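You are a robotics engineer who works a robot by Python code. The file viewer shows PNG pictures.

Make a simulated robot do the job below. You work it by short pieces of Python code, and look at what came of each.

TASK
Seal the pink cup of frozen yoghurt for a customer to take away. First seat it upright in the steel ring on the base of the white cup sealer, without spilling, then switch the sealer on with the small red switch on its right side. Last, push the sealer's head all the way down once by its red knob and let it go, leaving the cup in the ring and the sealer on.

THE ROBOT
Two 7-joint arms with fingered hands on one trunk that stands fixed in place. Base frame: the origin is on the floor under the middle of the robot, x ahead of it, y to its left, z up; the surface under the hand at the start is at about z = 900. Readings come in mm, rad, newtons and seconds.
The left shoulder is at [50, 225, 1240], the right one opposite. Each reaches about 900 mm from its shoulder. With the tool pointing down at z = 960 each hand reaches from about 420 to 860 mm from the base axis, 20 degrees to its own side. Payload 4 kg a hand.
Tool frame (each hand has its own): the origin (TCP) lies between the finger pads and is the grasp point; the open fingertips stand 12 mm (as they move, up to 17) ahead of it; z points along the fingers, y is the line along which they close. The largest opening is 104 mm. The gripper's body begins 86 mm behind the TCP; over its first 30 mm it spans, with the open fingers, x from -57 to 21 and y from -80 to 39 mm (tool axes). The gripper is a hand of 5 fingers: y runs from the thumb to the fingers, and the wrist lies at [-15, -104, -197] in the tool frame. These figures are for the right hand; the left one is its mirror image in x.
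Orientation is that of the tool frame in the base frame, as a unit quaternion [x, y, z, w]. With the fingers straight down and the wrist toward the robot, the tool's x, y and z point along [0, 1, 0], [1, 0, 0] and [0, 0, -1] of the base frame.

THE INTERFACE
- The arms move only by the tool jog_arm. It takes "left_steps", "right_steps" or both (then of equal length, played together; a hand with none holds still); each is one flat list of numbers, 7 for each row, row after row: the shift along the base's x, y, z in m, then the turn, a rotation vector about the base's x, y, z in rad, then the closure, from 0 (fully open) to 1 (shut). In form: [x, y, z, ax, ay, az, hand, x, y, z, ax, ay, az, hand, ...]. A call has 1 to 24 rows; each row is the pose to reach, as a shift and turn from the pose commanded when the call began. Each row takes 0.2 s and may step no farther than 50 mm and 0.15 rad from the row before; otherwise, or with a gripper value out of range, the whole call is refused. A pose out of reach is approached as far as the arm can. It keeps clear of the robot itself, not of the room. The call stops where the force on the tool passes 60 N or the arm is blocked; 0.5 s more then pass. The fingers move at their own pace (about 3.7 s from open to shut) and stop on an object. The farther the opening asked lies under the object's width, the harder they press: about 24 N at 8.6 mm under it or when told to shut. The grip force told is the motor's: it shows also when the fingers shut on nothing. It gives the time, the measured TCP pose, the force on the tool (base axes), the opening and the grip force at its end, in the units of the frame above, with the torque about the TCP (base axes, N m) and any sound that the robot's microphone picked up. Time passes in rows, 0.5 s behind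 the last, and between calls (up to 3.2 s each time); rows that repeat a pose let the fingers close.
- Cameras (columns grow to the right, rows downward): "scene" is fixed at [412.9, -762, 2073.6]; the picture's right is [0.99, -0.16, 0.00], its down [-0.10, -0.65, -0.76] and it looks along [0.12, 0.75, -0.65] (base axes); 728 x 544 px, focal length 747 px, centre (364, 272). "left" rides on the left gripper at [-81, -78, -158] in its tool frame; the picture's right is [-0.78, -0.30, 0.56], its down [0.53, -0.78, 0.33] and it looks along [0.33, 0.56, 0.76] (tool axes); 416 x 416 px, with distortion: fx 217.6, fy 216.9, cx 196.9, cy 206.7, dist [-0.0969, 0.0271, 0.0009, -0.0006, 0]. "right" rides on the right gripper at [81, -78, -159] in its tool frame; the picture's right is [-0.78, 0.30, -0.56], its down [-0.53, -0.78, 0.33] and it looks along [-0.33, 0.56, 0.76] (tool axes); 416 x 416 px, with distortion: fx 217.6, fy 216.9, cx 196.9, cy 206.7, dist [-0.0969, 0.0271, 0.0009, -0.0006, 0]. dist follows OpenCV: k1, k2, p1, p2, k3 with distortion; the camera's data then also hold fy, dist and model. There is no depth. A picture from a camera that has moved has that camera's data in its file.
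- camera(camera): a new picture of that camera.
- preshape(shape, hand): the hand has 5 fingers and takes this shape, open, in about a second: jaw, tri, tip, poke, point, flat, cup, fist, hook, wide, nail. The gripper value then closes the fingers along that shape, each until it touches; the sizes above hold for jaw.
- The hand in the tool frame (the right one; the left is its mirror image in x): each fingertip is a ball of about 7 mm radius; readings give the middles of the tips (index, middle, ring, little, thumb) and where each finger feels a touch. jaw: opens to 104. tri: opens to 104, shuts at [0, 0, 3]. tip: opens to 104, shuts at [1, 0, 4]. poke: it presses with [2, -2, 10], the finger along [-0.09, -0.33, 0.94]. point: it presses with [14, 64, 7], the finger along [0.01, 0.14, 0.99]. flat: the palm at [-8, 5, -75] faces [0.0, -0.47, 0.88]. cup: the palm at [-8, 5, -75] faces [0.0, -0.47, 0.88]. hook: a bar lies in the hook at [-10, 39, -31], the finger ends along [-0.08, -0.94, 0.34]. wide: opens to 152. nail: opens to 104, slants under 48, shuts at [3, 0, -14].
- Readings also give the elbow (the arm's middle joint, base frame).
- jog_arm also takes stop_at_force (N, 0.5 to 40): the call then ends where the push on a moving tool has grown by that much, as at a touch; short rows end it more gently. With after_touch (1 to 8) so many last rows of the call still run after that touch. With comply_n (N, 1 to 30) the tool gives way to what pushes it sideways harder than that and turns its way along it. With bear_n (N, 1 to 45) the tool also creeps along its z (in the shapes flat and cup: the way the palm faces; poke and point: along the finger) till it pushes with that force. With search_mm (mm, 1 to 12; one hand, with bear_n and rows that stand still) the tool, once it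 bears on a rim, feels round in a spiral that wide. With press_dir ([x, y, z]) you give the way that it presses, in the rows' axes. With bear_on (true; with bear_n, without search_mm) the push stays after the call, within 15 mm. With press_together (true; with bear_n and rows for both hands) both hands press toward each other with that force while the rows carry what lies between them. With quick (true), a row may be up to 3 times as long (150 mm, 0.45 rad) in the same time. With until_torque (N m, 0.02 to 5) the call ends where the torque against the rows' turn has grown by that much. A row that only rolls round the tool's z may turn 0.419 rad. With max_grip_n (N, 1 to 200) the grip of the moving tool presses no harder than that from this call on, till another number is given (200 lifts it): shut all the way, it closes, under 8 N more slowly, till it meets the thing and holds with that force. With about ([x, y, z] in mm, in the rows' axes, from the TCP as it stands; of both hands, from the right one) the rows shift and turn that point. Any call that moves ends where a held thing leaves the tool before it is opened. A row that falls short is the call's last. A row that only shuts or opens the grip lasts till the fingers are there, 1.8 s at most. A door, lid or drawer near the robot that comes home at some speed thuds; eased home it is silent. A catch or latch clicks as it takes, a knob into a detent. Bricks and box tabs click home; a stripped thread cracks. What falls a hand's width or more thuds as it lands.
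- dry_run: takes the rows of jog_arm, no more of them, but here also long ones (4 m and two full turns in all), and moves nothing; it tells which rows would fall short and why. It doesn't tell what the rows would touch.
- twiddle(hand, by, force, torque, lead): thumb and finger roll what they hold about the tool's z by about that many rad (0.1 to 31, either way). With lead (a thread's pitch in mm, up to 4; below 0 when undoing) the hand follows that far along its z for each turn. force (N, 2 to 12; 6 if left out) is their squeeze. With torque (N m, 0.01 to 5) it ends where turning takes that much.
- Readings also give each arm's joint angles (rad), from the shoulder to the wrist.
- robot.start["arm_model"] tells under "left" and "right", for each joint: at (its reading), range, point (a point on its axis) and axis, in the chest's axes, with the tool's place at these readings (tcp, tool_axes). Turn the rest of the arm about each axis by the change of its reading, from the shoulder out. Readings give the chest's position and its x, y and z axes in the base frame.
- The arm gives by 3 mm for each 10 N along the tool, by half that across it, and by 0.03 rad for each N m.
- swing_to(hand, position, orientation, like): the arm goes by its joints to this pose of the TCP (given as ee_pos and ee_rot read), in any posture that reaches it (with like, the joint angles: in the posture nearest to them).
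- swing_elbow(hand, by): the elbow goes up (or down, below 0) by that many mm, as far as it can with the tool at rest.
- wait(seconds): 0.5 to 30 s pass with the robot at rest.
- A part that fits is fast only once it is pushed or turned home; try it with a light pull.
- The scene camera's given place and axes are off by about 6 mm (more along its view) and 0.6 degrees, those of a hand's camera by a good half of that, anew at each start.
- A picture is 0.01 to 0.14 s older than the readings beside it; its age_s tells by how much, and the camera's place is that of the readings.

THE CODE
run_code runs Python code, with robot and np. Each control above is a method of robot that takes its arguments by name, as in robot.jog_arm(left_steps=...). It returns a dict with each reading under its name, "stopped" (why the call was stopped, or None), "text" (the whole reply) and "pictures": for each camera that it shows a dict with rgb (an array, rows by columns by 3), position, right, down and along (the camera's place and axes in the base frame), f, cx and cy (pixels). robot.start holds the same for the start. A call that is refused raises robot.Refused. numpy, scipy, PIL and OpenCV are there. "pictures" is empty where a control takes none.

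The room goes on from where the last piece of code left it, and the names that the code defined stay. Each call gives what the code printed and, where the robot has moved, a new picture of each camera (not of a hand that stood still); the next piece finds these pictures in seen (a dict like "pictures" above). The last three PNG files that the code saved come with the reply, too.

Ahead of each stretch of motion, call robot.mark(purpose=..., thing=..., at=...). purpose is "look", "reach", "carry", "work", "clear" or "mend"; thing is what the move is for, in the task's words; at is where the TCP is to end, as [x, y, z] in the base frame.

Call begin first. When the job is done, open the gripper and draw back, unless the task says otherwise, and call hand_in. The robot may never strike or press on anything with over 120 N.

Request:
begin()

```text
The code runs in /workdir/runs/start0.
time: 0.0
left_ee_pos: [459.6, 253.6, 1503.6]
left_ee_rot: [0.656, 0.755, 0.0, 0.0]
left_force: [0.7, 0.3, 1.1]
left_torque: [0.01, 0.02, 0.01]
left_grip_width: 103.6
left_grasp_force: 0.0
left_shape: jaw
left_fingertips: [[-5.6, 57.8, 2.7], [11.4, 59.1, 4.4], [28.2, 60.1, -0.1], [42.6, 56.7, -18.7], [-0.7, -58.8, 2.1]]
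left_joint angles: [2.412, 0.702, -1.337, 1.374, 1.585, -2.011, 0.791]
left_elbow: [233.0, 436.4, 1453.2]
right_ee_pos: [507.0, -145.9, 1441.4]
right_ee_rot: [0.655, 0.755, 0.0, 0.0]
right_force: [-0.2, 0.8, 0.6]
right_torque: [0.02, -0.01, 0.0]
right_grip_width: 103.7
right_grasp_force: 0.1
right_shape: jaw
right_fingertips: [[5.2, 57.7, 3.0], [-11.7, 59.3, 4.0], [-27.7, 59.4, 0.3], [-43.2, 57.1, -19.0], [0.3, -59.6, 1.2]]
right_joint angles: [2.262, 0.59, -1.333, 1.445, -1.506, 1.775, -2.379]
right_elbow: [278.6, -403.8, 1438.7]
chest position: [-1.1, -0.3, 1239.8]
chest axes: [[1.0, 0.0, 0.0], [0.0, 1.0, 0.0], [0.0, 0.0, 1.0]]
at 0 s; pictures: scene, right, left
```

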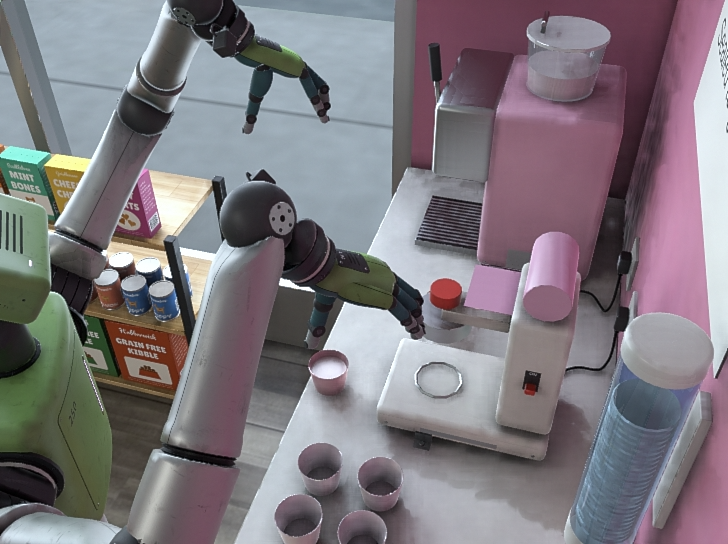

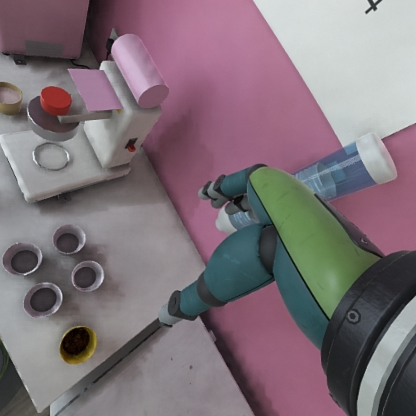

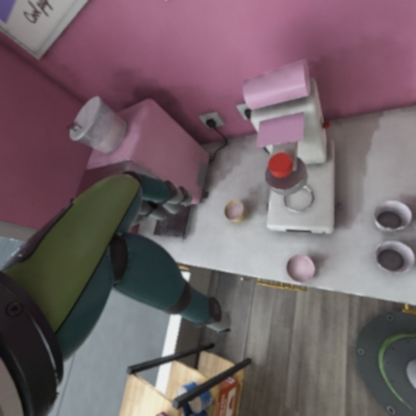

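```python
from PIL import Image
import json
s=robot.start
print(s.keys())
P=s['pictures']
for k,v in P.items():
    print(k,{a:b for a,b in v.items() if a!='rgb'})
print(s['arm_model'])
def crop(p,box,sc,name):
    im=Image.fromarray(p['rgb']).crop(box); im=im.resize((im.width*sc,im.height*sc),Image.BICUBIC); im.save(name)
crop(P['scene'],(290,210,630,480),4,'a.png')
crop(P['right'],(0,20,200,220),6,'b.png')
crop(P['left'],(200,50,400,300),5,'c.png')
```

```text
dict_keys(['stopped', 'text', 'time', 'left_ee_pos', 'left_ee_rot', 'left_force', 'left_torque', 'left_grip_width', 'left_grasp_force', 'left_shape', 'left_fingertips', 'left_joint angles', 'left_elbow', 'right_ee_pos', 'right_ee_rot', 'right_force', 'right_torque', 'right_grip_width', 'right_grasp_force', 'right_shape', 'right_fingertips', 'right_joint angles', 'right_elbow', 'chest position', 'chest axes', 'pictures', 'arm_model'])
scene {'position': array([ 412.9, -762. , 2073.6]), 'right': array([ 0.9871, -0.16  ,  0.    ]), 'down': array([-0.1046, -0.6455, -0.7566]), 'along': array([ 0.1211,  0.7468, -0.6539]), 'f': 747.3, 'cx': 364.0, 'cy': 272.0, 'age_s': 0.036}
right {'position': array([ 418.2,  -76.7, 1601.4]), 'right': array([ 0.4029, -0.7269,  0.5561]), 'down': array([-0.6944, -0.6387, -0.3317]), 'along': array([ 0.5962, -0.2524, -0.7621]), 'f': 217.6, 'cx': 196.9, 'cy': 206.7, 'fy': 216.9, 'dist': array([-0.0969,  0.0271,  0.0009, -0.0006,  0.    ]), 'model': 'radial', 'age_s': 0.028}
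left {'position': array([ 394.1,  162. , 1661.8]), 'right': array([-0.1837, -0.8096, -0.5574]), 'down': array([-0.8441,  0.4205, -0.3326]), 'along': array([ 0.5036,  0.4095, -0.7607]), 'f': 217.6, 'cx': 196.9, 'cy': 206.7, 'fy': 216.9, 'dist': array([-0.0969,  0.0271,  0.0009, -0.0006,  0.    ]), 'model': 'radial', 'age_s': 0.034}
{'left': {'at': [2.41274, 0.70145, -1.33622, 1.37288, 1.58528, -2.0101, 0.79151], 'range': [[-1.15192, 2.96706], [-0.40143, 2.56563], [-2.56563, 2.56563], [0.03491, 2.51327], [-2.86234, 2.86234], [-2.00713, 2.00713], [-3.00197, 3.00197]], 'point': [[50.0, 155.0, 0.0], [50.0, 225.0, 0.0], [103.4, 292.8, 59.8], [233.0, 436.0, 211.9], [277.9, 388.0, 296.9], [354.2, 253.0, 459.1], [387.0, 257.7, 415.2]], 'axis': [[0.0, -1.0, 0.0], [-0.7459, 0.0, 0.6661], [-0.5088, -0.6453, -0.5698], [0.8254, -0.1776, -0.536], [-0.3399, 0.6017, -0.7228], [-0.4628, -0.7761, -0.4284], [-0.5964, -0.0849, 0.7982]], 'slides': [False, False, False, False, False, False, False], 'tcp': [459.9, 252.9, 262.0], 'tool_axes': [[-0.1413, 0.99, -0.0003], [0.99, 0.1413, 0.0008], [0.0008, -0.0002, -1.0]]}, 'right': {'at': [2.26125, 0.59044, -1.33291, 1.44531, -1.5057, 1.7743, -2.37976], 'range': [[-1.15192, 2.96706], [-0.40143, 2.56563], [-2.56563, 2.56563], [0.03491, 2.51327], [-2.86234, 2.86234], [-2.00713, 2.00713], [-3.00197, 3.00197]], 'point': [[50.0, -155.0, 0.0], [50.0, -225.0, 0.0], [117.3, -283.5, 55.5], [279.5, -403.7, 195.7], [328.0, -339.6, 267.0], [405.5, -175.5, 399.0], [438.2, -170.8, 355.1]], 'axis': [[0.0, -1.0, 0.0], [0.6368, 0.0, -0.771], [0.6405, -0.5568, 0.529], [-0.72, -0.1957, 0.6658], [0.3452, 0.7312, 0.5883], [-0.6475, 0.6393, -0.4147], [0.5956, 0.0851, -0.7988]], 'slides': [False, False, False, False, False, False, False], 'tcp': [506.7, -145.8, 201.7], 'tool_axes':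 [[-0.1403, 0.9901, 0.0008], [0.9901, 0.1403, -0.0003], [-0.0004, 0.0008, -1.0]]}}
at 0 s; pictures: a.png, b.png, c.png
```

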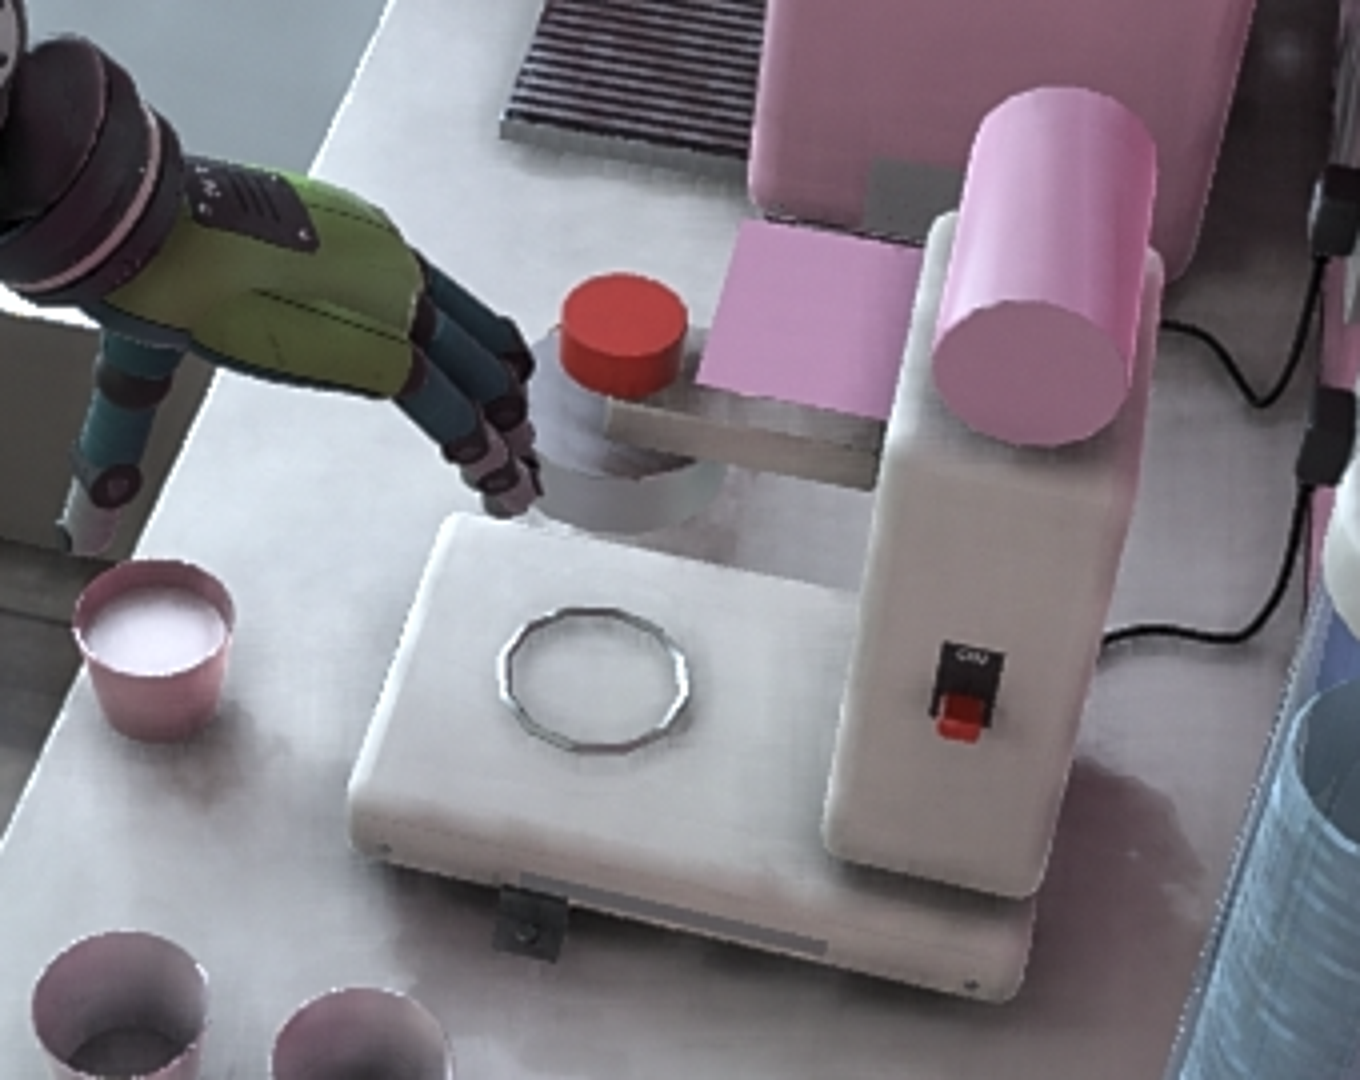

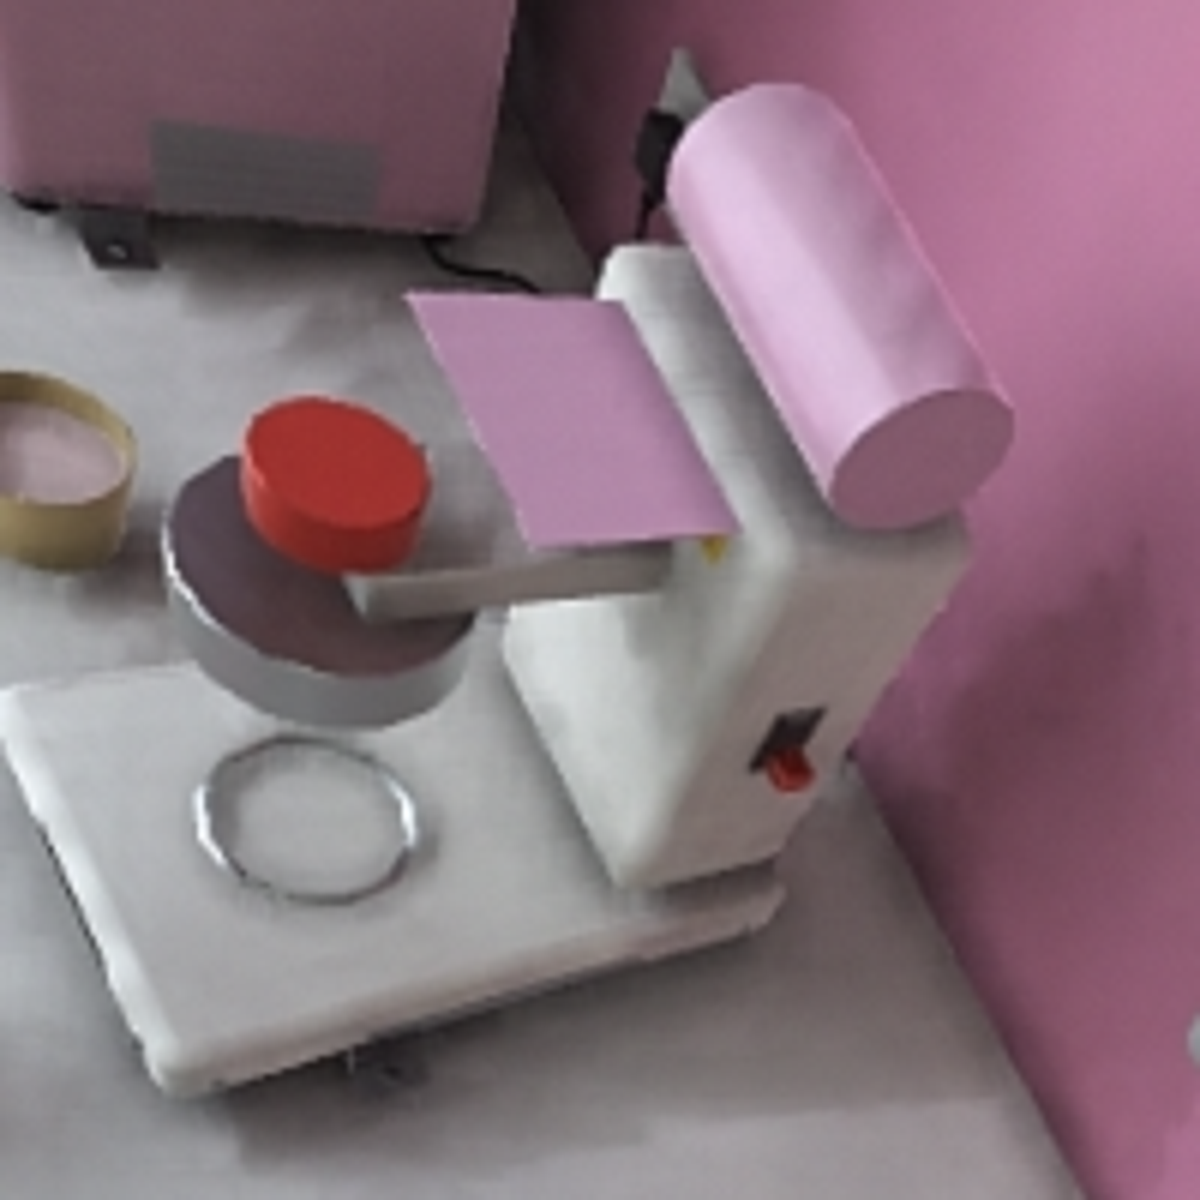

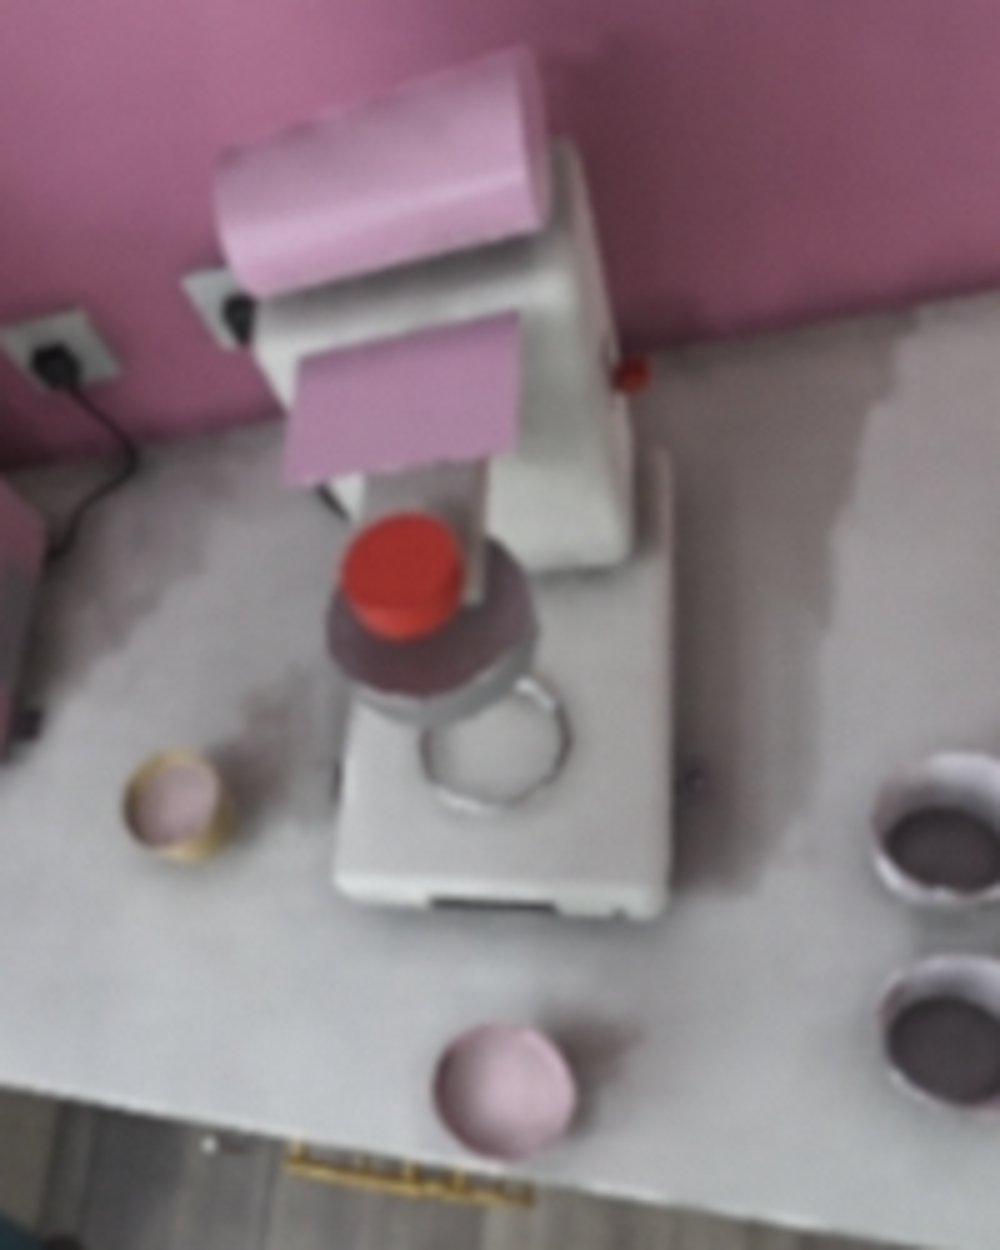

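```python
import cv2
from scipy.spatial.transform import Rotation as Rot
from scipy.optimize import least_squares
np.set_printoptions(precision=3,suppress=True,linewidth=160)
def ray(p,u,v):
    if 'dist' in p:
        K=np.array([[p['f'],0,p['cx']],[0,p['fy'],p['cy']],[0,0,1]])
        x,y=cv2.undistortPointsIter(np.array([[[u,v]]],float),K,np.array(p['dist']),None,None,(3,50,1e-9))[0,0]
    else: x,y=(u-p['cx'])/p['f'],(v-p['cy'])/p['f']
    d=x*p['right']+y*p['down']+p['along']; return np.array(p['position'],float),d/np.linalg.norm(d)
def proj(p,X):
    X=np.atleast_2d(X)-p['position']
    z=X@p['along']; x=X@p['right']/z; y=X@p['down']/z
    if 'dist' in p:
        k1,k2,p1,p2,k3=p['dist']; r=x*x+y*y; c=1+k1*r+k2*r*r
        x,y=x*c+2*p1*x*y+p2*(r+2*x*x), y*c+p1*(r+2*y*y)+2*p2*x*y
    return np.c_[p['cx']+p['f']*x,p['cy']+p.get('fy',p['f'])*y]
def tri(obs):
    A=np.zeros((3,3));b=np.zeros(3);R=[]
    for p,u,v in obs:
        o,d=ray(p,u,v);M=np.eye(3)-np.outer(d,d);A+=M;b+=M@o;R.append((M,o))
    X=np.linalg.solve(A,b); return X,np.array([np.linalg.norm(M@(X-o)) for M,o in R])
def atz(p,u,v,z):
    o,d=ray(p,u,v); return o+d*(z-o[2])/d[2]
S=lambda u,v:(P['scene'],290+u/4,210+v/4)
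Rr=lambda u,v:(P['right'],u/6,20+v/6)
L=lambda u,v:(P['left'],200+u/5,50+v/5)
print('ring',tri([S(594,679),Rr(307,818),L(494,743)]))
print('knob',tri([S(624,316),Rr(338,462),L(403,561)]))
print('switch',tri([S(958,728),Rr(793,775),L(636,375)]))
print('cup rim',tri([S(154,618),L(504,1090)]))
print('film c1',tri([S(697,384),Rr(533,548),L(516,452)]))
print('film c2',tri([S(742,220),Rr(406,295),L(283,483)]))
print('film c3',tri([S(886,419),Rr(741,531),L(519,313)]))
print('roll end',tri([S(1031,371),Rr(921,459)]))
print('bolt',tri([S(528,934),Rr(388,1074),L(697,778)]))
print('cup e1',tri([(P['scene'],320,461),(P['right'],22,258),(P['left'],396,256)]))
print('cup e2',tri([(P['scene'],380,476),(P['right'],68,238),(P['left'],393,215)]))
print('ycup',tri([Rr(35,437),L(174,803)]))
```

```text
ring (array([707.358, 167.846, 960.654]), array([3.61 , 2.177, 3.849]))
knob (array([ 705.043,  165.419, 1201.786]), array([2.641, 1.632, 3.138]))
switch (array([ 819.718,    7.398, 1090.076]), array([2.612, 0.914, 3.443]))
cup rim (array([501.637, 245.559, 956.216]), array([2.84, 2.84]))
film c1 (array([ 718.703,  100.203, 1218.796]), array([3.041, 0.631, 3.545]))
film c2 (array([ 766.327,  197.889, 1220.398]), array([1.854, 0.454, 1.589]))
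film c3 (array([ 789.236,   65.654, 1220.054]), array([3.108, 0.631, 3.629]))
roll end (array([ 832.326,   33.03 , 1271.56 ]), array([1.763, 1.763]))
bolt (array([653.577,  66.656, 902.696]), array([4.998, 1.93 , 4.376]))
cup e1 (array([456.692,  20.191, 961.252]), array([4.57 , 3.831, 4.665]))
cup e2 (array([555.289, -26.216, 958.988]), array([4.991, 3.987, 5.723]))
ycup (array([763.33 , 383.001, 969.875]), array([3.406, 3.406]))
at 0 s; pictures: none, as the robot has not moved
```

```python
def avg(cam,n=6):
    ps=[robot.camera(camera=cam)['pictures'][cam] for i in range(n)]
    p=dict(ps[0]); p['rgb']=np.mean([q['rgb'].astype(float) for q in ps],0).round().astype(np.uint8); return p
P0={c:avg(c) for c in ['scene','left','right']}
crop(P0['scene'],(295,335,365,405),14,'a.png')
crop(P0['scene'],(505,355,560,410),16,'b.png')
crop(P0['right'],(112,128,152,168),22,'c.png')
```

```text
at 0 s; pictures: a.png, b.png, c.png
```

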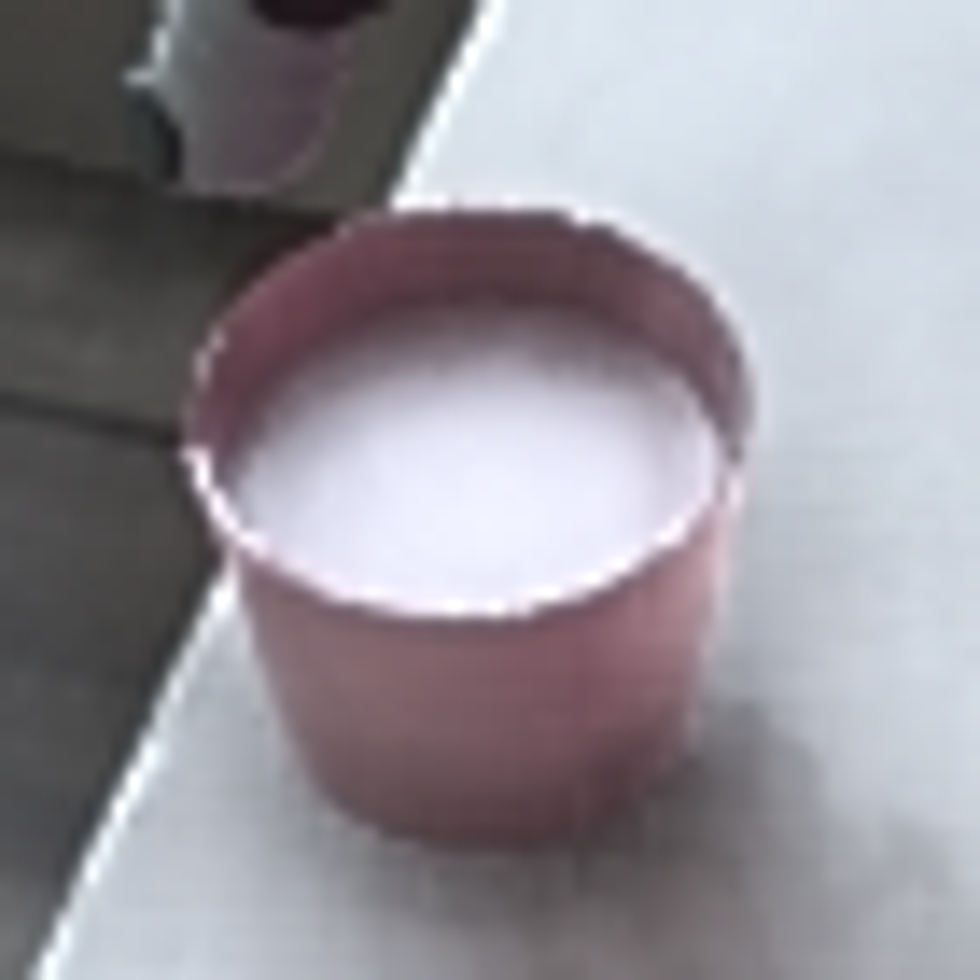

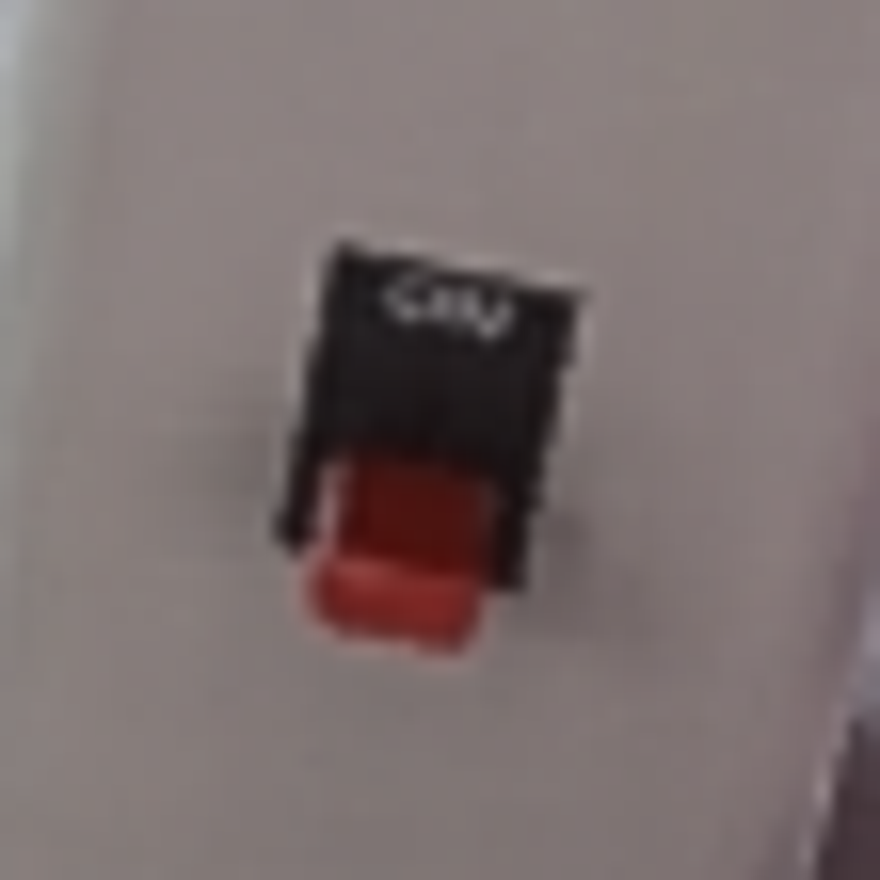

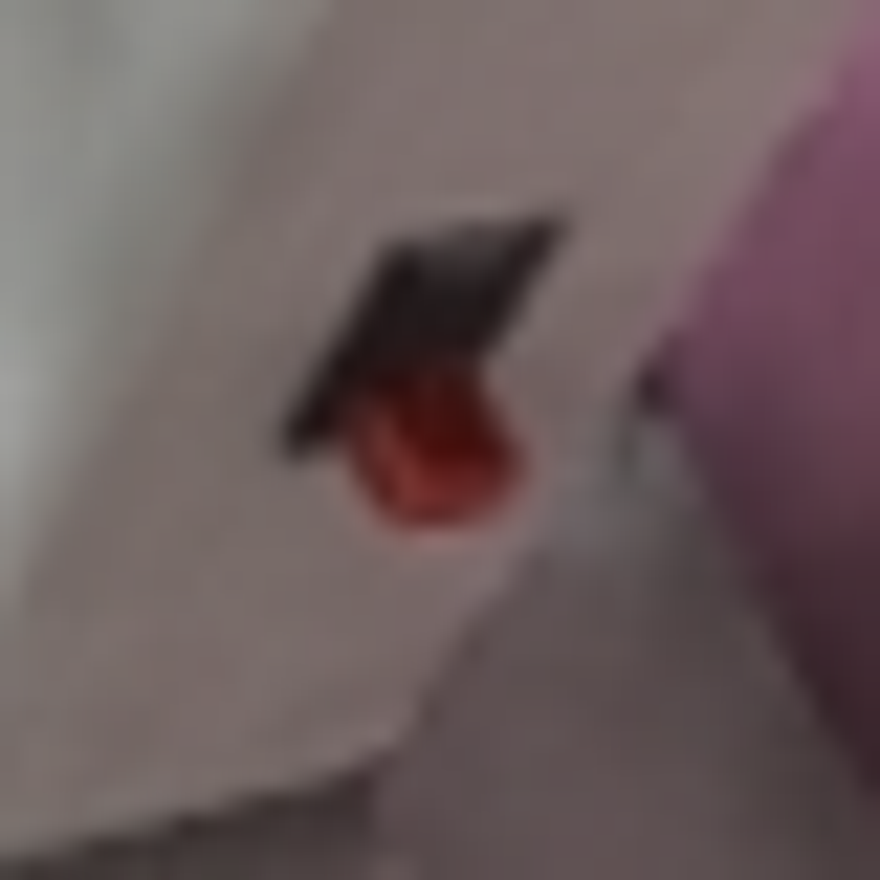

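```python
from PIL import ImageDraw
def circ(c,r,n=48):
    t=np.linspace(0,2*np.pi,n+1); return np.array(c)+np.c_[r*np.cos(t),r*np.sin(t),0*t]
def overlay(p,box,sc,name,curves,pts=[]):
    im=Image.fromarray(p['rgb']).crop(box); im=im.resize((im.width*sc,im.height*sc),Image.BICUBIC); d=ImageDraw.Draw(im)
    for c in curves:
        uv=(proj(p,c)-box[:2])*sc; d.line([tuple(x) for x in uv],fill=(0,255,0),width=1)
    for c in pts:
        u,v=((proj(p,c)-box[:2])*sc)[0]; d.ellipse((u-3,v-3,u+3,v+3),outline=(255,255,0))
    im.save(name)
sc_=P0['scene']
def fitc(pts):
    pts=np.array(pts)[:,:2]; A=np.c_[2*pts,np.ones(len(pts))]; x=np.linalg.lstsq(A,(pts**2).sum(1),rcond=None)[0]; return x[:2],np.sqrt(x[2]+x[:2]@x[:2])
rim=[(185,430),(250,555),(450,618),(660,550),(755,410),(690,275),(490,208),(300,255)]
bot=[(315,780),(400,838),(500,853),(600,830),(685,750)]
for z in (952,956,960,964):print(z,fitc([atz(sc_,295+u/14,335+v/14,z) for u,v in rim]))
for z in (895,900,905):print(z,fitc([atz(sc_,295+u/14,335+v/14,z) for u,v in bot]))
ringp=[(502,680),(527,728),(594,748),(660,730),(685,682),(660,632),(595,610),(528,630)]
print('ring',fitc([atz(*S(u,v),960) for u,v in ringp]))
cv=[circ([707,168,960],42),circ([705,165.5,1202],26),circ([705,165.5,1180],26),circ([705,166,1155],50),circ([705,166,1125],50),circ([501.6,245.5,957],40),circ([501.6,245.5,900],30)]
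overlay(P0['scene'],(290,210,630,480),4,'a.png',cv)
overlay(P0['right'],(0,20,200,220),6,'b.png',cv)
overlay(P0['left'],(200,50,400,300),5,'c.png',cv)
for n,o in dict(bfl=S(447,515),bfr=S(350,800),colfr=S(826,850),colbr=S(1035,897)).items(): print(n,atz(*o,955))
print(tri([(sc_,505+335/16,355+243/16),(P0['right'],112+390/22,128+240/22)]))
print(tri([(sc_,505+583/16,355+292/16),(P0['right'],112+570/22,128+212/22)]))
print(tri([(sc_,505+277/16,355+548/16),(P0['right'],112+275/22,128+462/22)]))
```

```text
952 (array([504.838, 250.865]), np.float64(40.023995070512285))
956 (array([504.51 , 247.253]), np.float64(39.8812561437299))
960 (array([504.183, 243.641]), np.float64(39.7385172169451))
964 (array([503.855, 240.029]), np.float64(39.59577829015934))
895 (array([506.311, 246.332]), np.float64(30.33107033514301))
900 (array([505.915, 242.054]), np.float64(30.202396186461403))
905 (array([505.518, 237.777]), np.float64(30.07372203777725))
ring (array([711.163, 169.539]), np.float64(44.78779694864142))
bfl [663.48  293.932 955.   ]
bfr [581.498 118.524 955.   ]
colfr [794.499  54.375 955.   ]
colbr [881.062  13.334 955.   ]
(array([ 816.461,   27.243, 1124.192]), array([1.444, 1.444]))
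(array([ 839.375,   15.72 , 1124.726]), array([1.808, 1.808]))
(array([ 816.284,   26.141, 1075.79 ]), array([2.013, 2.013]))
at 0 s; pictures: a.png, b.png, c.png
```

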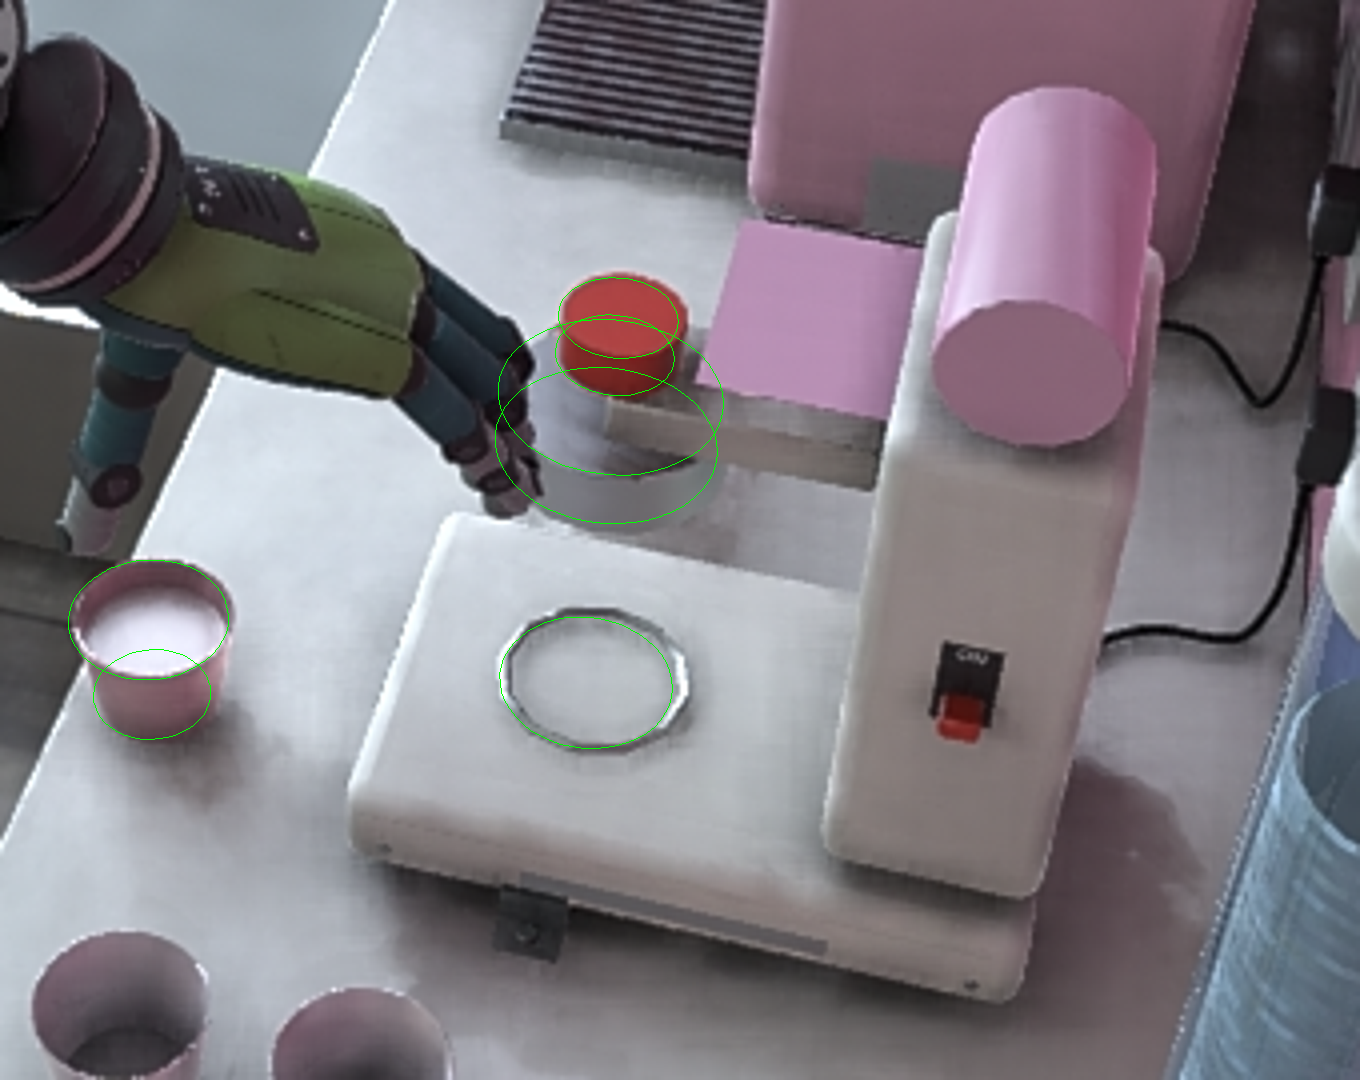

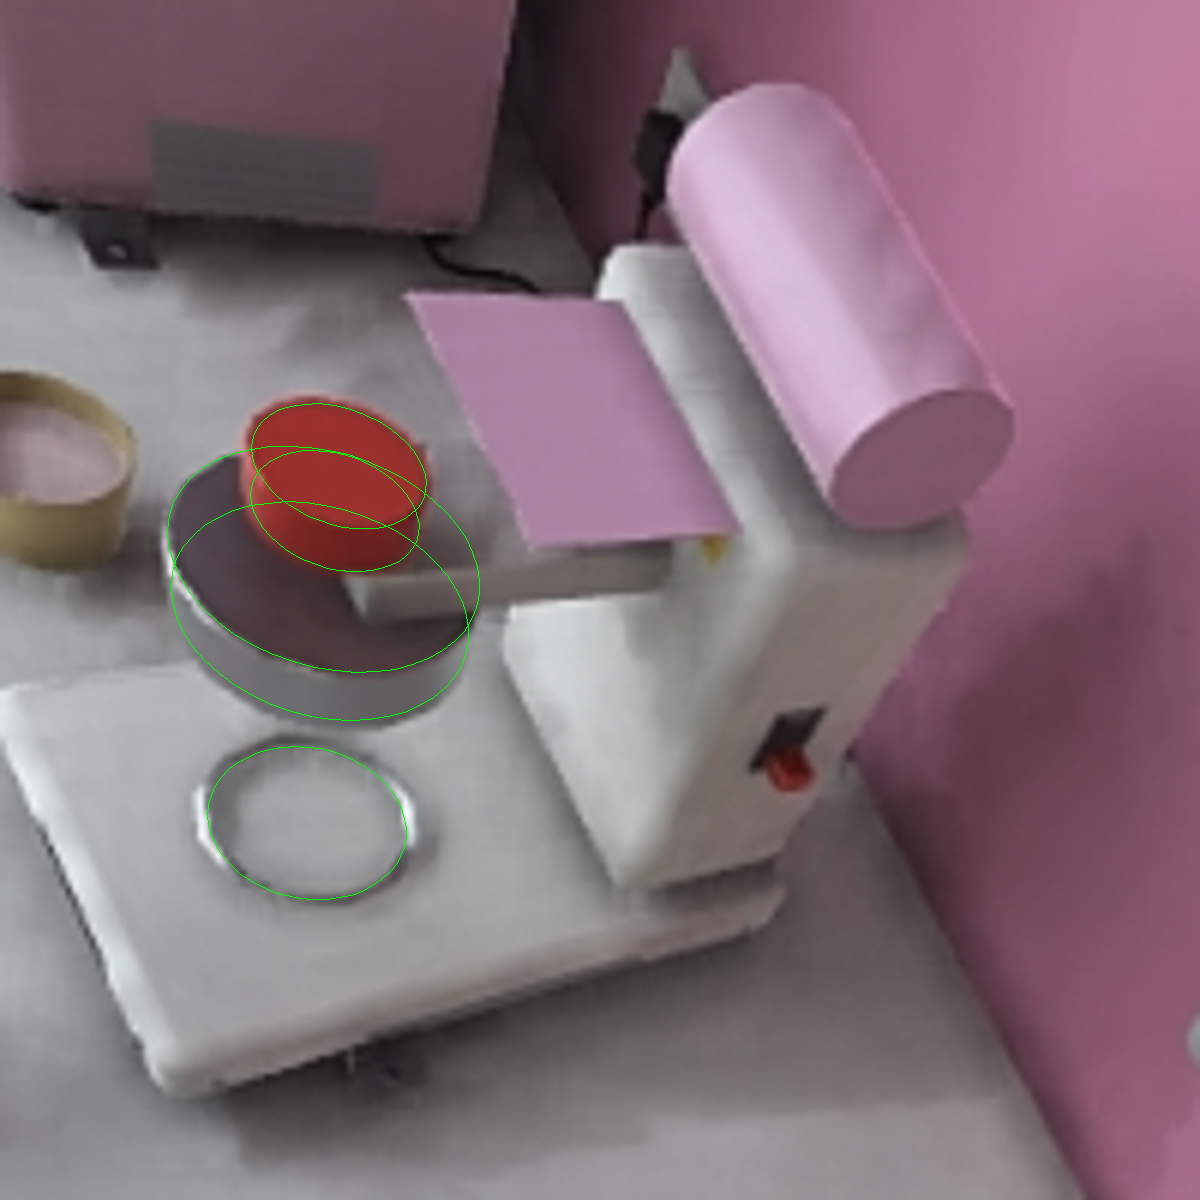

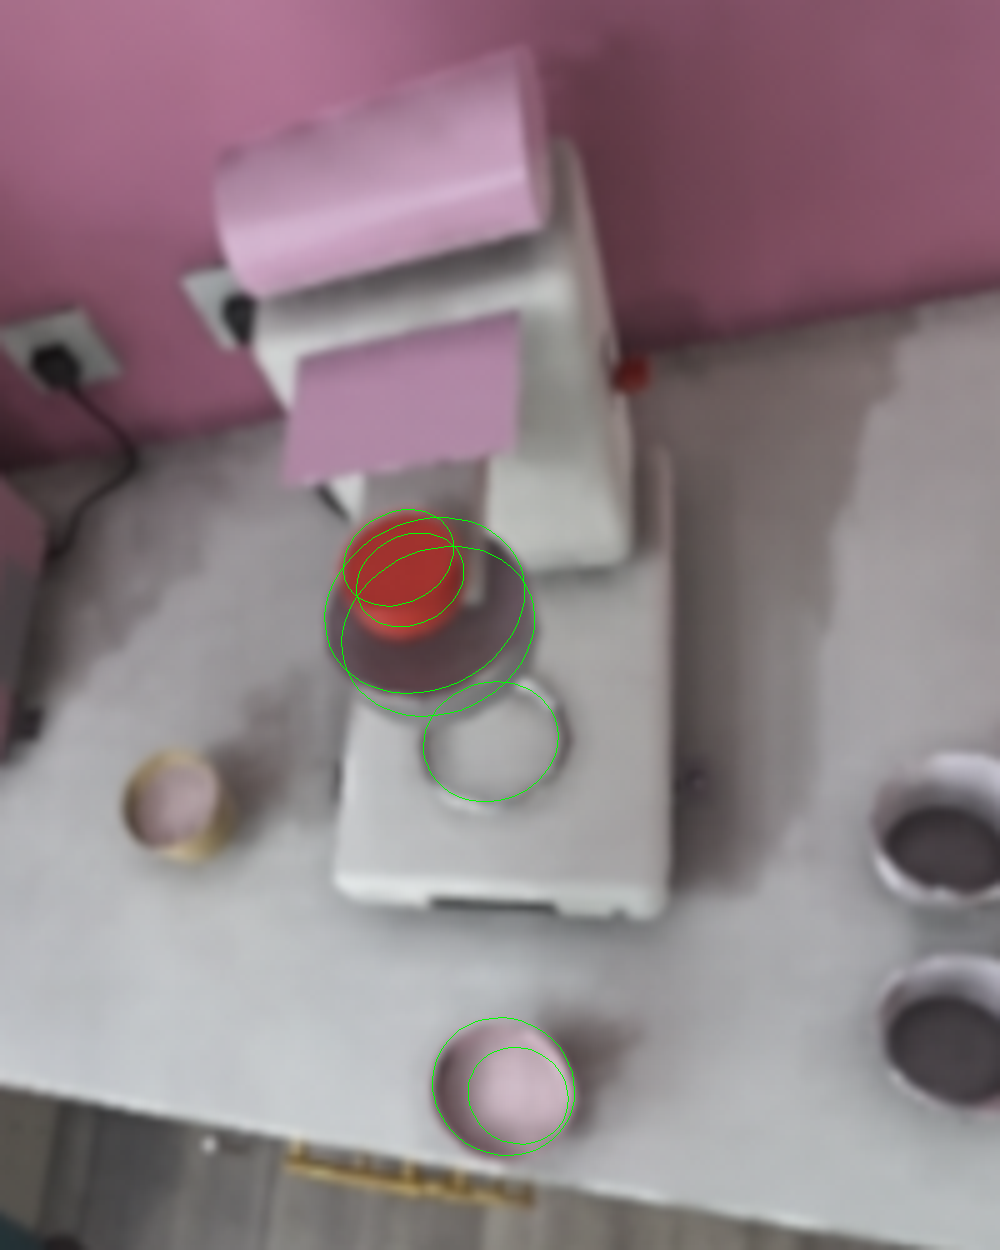

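```python
from scipy.spatial.transform import Slerp
def RL(a,t):
    a,t=np.radians([a,t]); z=np.array([np.cos(t)*np.cos(a),np.cos(t)*np.sin(a),-np.sin(t)]); y=np.array([-np.sin(a),np.cos(a),0]); return Rot.from_matrix(np.c_[np.cross(y,z),y,z])
cmd={h:[np.array(s[h+'_ee_pos'],float),Rot.from_quat(s[h+'_ee_rot'])] for h in ('left','right')}
def rows(h,poses):
    p0,R0=cmd[h]; out=[]
    for p,R,g in poses: out+=list((np.array(p)-p0)/1000)+list((R*R0.inv()).as_rotvec())+[g]
    return [float(x) for x in out]
def ease(n,ramp=0.3):
    t=(np.arange(n)+0.5)/n; v=np.minimum(1,np.minimum(t,1-t)/ramp); return np.cumsum(v)/v.sum()
def path(p0,R0,ctrl,R1,n,g0,g1=None,ramp=0.3):
    # Bezier through control points, even in arc length, eased
    C=np.array([p0]+list(ctrl),float); u=np.linspace(0,1,400); from math import comb
    m=len(C)-1; B=sum(comb(m,i)*((1-u)**(m-i)*u**i)[:,None]*C[i] for i in range(m+1))
    l=np.r_[0,np.cumsum(np.linalg.norm(np.diff(B,axis=0),axis=1))]+1e-9*u; l/=l[-1]
    sl=Slerp([0,1],Rot.concatenate([R0,R1])); g1=g0 if g1 is None else g1
    return [(np.array([np.interp(e,l,B[:,k]) for k in range(3)]),sl(min(e,1)),g0+(g1-g0)*min(e,1)) for e in ease(n,ramp)]
def chk(h,poses):
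    ps=[cmd[h]]+[q[:2] for q in poses]
    return max(np.linalg.norm(a[0]-b[0]) for a,b in zip(ps,ps[1:])),max((a[1]*b[1].inv()).magnitude() for a,b in zip(ps,ps[1:]))
def show(r,h):
    print('\n'.join(l for l in r['text'].split('\n') if not l.startswith(('right_' if h=='left' else 'left_','chest'))))
def go(h,poses,**kw):
    global last
    r=robot.jog_arm(**{h+'_steps':rows(h,poses)},**kw); last=r
    if r['stopped']: cmd[h]=[np.array(r[h+'_ee_pos'],float),Rot.from_quat(r[h+'_ee_rot'])]
    else: cmd[h]=[np.array(poses[-1][0],float),poses[-1][1]]
    print('stopped:',r['stopped']); show(r,h); return r
def dry(h,poses): print(robot.dry_run(**{h+'_steps':rows(h,poses)})['text'])
Rg=RL(-40,38); cup=np.array([502,245,944.]); zg=Rg.apply([0,0,1])
pre=cup-95*zg
pp=path(*cmd['left'],[pre-60*zg+[0,0,60],pre],Rg,18,0)
print(pre,chk('left',pp)); dry('left',pp+[(cup,Rg,0),(cup+[0,0,85],Rg,0),([707,168,1025],Rg,0),([707,168,1000],Rg,0)])
```

```text
[ 444.653  293.12  1002.488] (np.float64(40.221928572097404), 0.09106156838536715)
left hand would fall short: row 12, 13, 14, 15, 16, 17, 18, 19 (row 12: joint 4 at its end (1 is at the shoulder); short by 30.0 mm and 0.07 rad; another posture of the arm reaches the last pose)
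left fingertips at the last pose, as now bent (base frame): [[749.0, 208.0, 1001.0], [742.0, 215.0, 987.0], [733.0, 224.0, 976.0], [712.0, 238.0, 976.0], [671.0, 121.0, 997.0]]
at 0 s; pictures: scene
```

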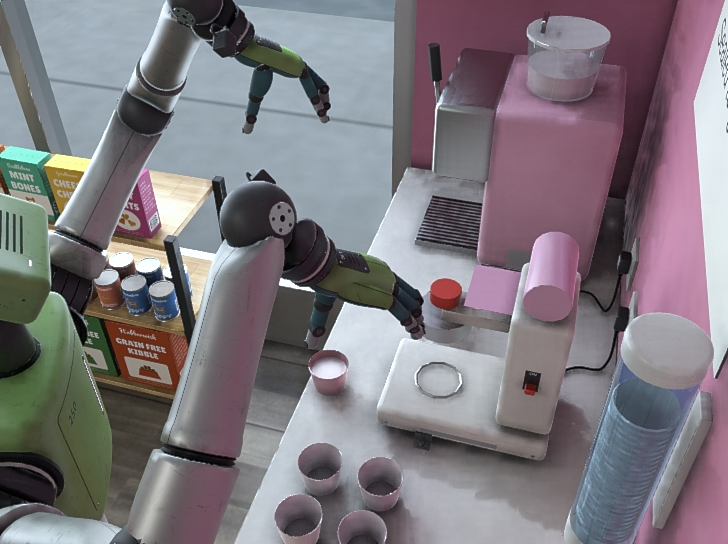

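```python
AM=s['arm_model']
def fk(h,q):
    m=AM[h]; R=Rot.identity(); t=np.zeros(3); pts=[]
    for i in range(7):
        p=np.array(m['point'][i]); pts.append(R.apply(p)+t); Ri=Rot.from_rotvec(np.array(m['axis'][i])*(q[i]-m['at'][i]))
        t=t+R.apply(p-Ri.apply(p)); R=R*Ri
    return R.apply(m['tcp'])+t+[0,0,1240],R*Rot.from_matrix(np.array(m['tool_axes']).T),np.array(pts)+[0,0,1240]
q=np.array(AM['left']['at']); q[3]=2.513; pts=fk('left',q)[2]; print('min reach',np.linalg.norm(pts[5]-pts[1]))
def dry(h,poses): print(robot.dry_run(**{h+'_steps':rows(h,poses)})['text'])
for a in (-55,-62):
    Rg=RL(a,38); zg=Rg.apply([0,0,1]); hz=np.array([zg[0],zg[1],0]); hz/=np.linalg.norm(hz)
    pre=cup-35*hz+[0,0,70]
    pp=path(*cmd['left'],[pre+[15,15,200],pre],Rg,17,0)
    print(a,pre,chk('left',pp),[int(np.linalg.norm(p+R.apply([15,-104,-197])-[50,225,1240])) for p,R,g in pp])
    dry('left',pp+[(cup,Rg,0),(cup+[0,0,85],Rg,0),([707,168,1025],Rg,0),([707,168,1000],Rg,0)])
```

```text
min reach 248.91731297265707
-55 [ 481.925  273.67  1014.   ] (np.float64(41.34272458225668), 0.08526368737024365) [549, 538, 521, 497, 466, 433, 401, 372, 346, 324, 307, 297, 295, 296, 300, 303, 304]
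every row is in reach
left fingertips at the last pose, as now bent (base frame): [[758.0, 196.0, 1001.0], [753.0, 204.0, 987.0], [746.0, 216.0, 976.0], [730.0, 234.0, 976.0], [660.0, 132.0, 997.0]]
-62 [ 485.568  275.903 1014.   ] (np.float64(41.37920053527535), 0.0813183920178822) [549, 539, 522, 499, 470, 438, 409, 381, 358, 338, 324, 316, 315, 317, 321, 324, 326]
every row is in reach
left fingertips at the last pose, as now bent (base frame): [[761.0, 189.0, 1001.0], [758.0, 198.0, 987.0], [752.0, 211.0, 976.0], [738.0, 231.0, 976.0], [656.0, 138.0, 997.0]]
at 0 s; pictures: scene
```

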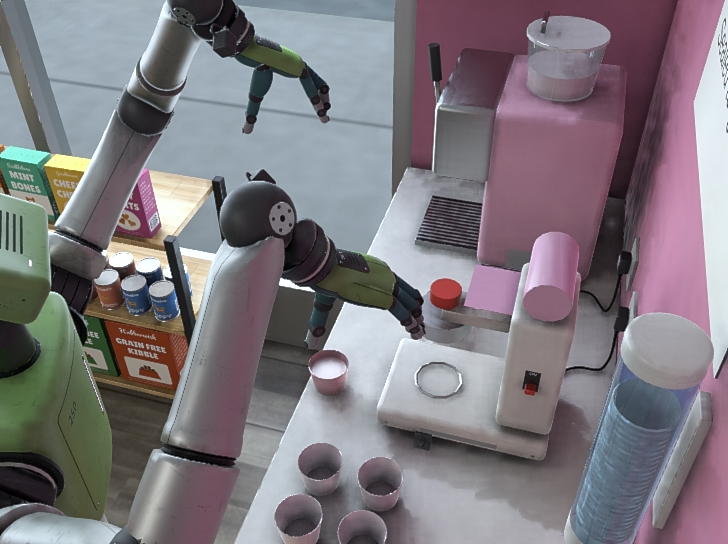

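```python
Rg=RL(-55,38); zg=Rg.apply([0,0,1]); hz=np.array([zg[0],zg[1],0]); hz/=np.linalg.norm(hz)
pre=cup-35*hz+[0,0,70]
pp=path(*cmd['left'],[pre+[15,15,200],pre],Rg,17,0)
robot.mark(purpose='reach',thing='pink cup of frozen yoghurt',at=[float(x) for x in cup])
r1=go('left',pp)
P1={c:avg(c) for c in ['scene','left']}
cv=[circ([707,168,960],45),circ([705,165.5,1202],28),circ([705,166,1155],52),circ([705,166,1123],52),circ([502,245,960],40),circ([502,245,900],30)]
overlay(P1['left'],(0,0,416,416),3,'a.png',cv,[np.array(r1['left_ee_pos'])+Rot.from_quat(r1['left_ee_rot']).apply(t) for t in r1['left_fingertips']])
overlay(P1['scene'],(200,220,480,440),5,'b.png',cv,[np.array(r1['left_ee_pos'])+Rot.from_quat(r1['left_ee_rot']).apply(t) for t in r1['left_fingertips']])
```

```text
stopped: None
time: 3.9
left_ee_pos: [483.0, 274.1, 1011.6]
left_ee_rot: [0.416, 0.798, -0.204, 0.385]
left_force: [0.0, -1.0, 0.3]
left_torque: [0.02, 0.01, 0.01]
left_grip_width: 103.6
left_grasp_force: 0.0
left_shape: jaw
left_fingertips: [[-5.6, 57.8, 2.7], [11.4, 59.1, 4.4], [28.2, 60.1, -0.1], [42.6, 56.7, -18.7], [-0.7, -58.8, 2.1]]
left_joint angles: [1.318, 1.522, -1.758, 2.332, 0.145, -0.641, 2.51]
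left_elbow: [87.0, 576.0, 1227.7]
left joints allow a turn about the tool's z of: [0.524, -1.745]
at 4 s; pictures: scene, left, a.png, b.png
```

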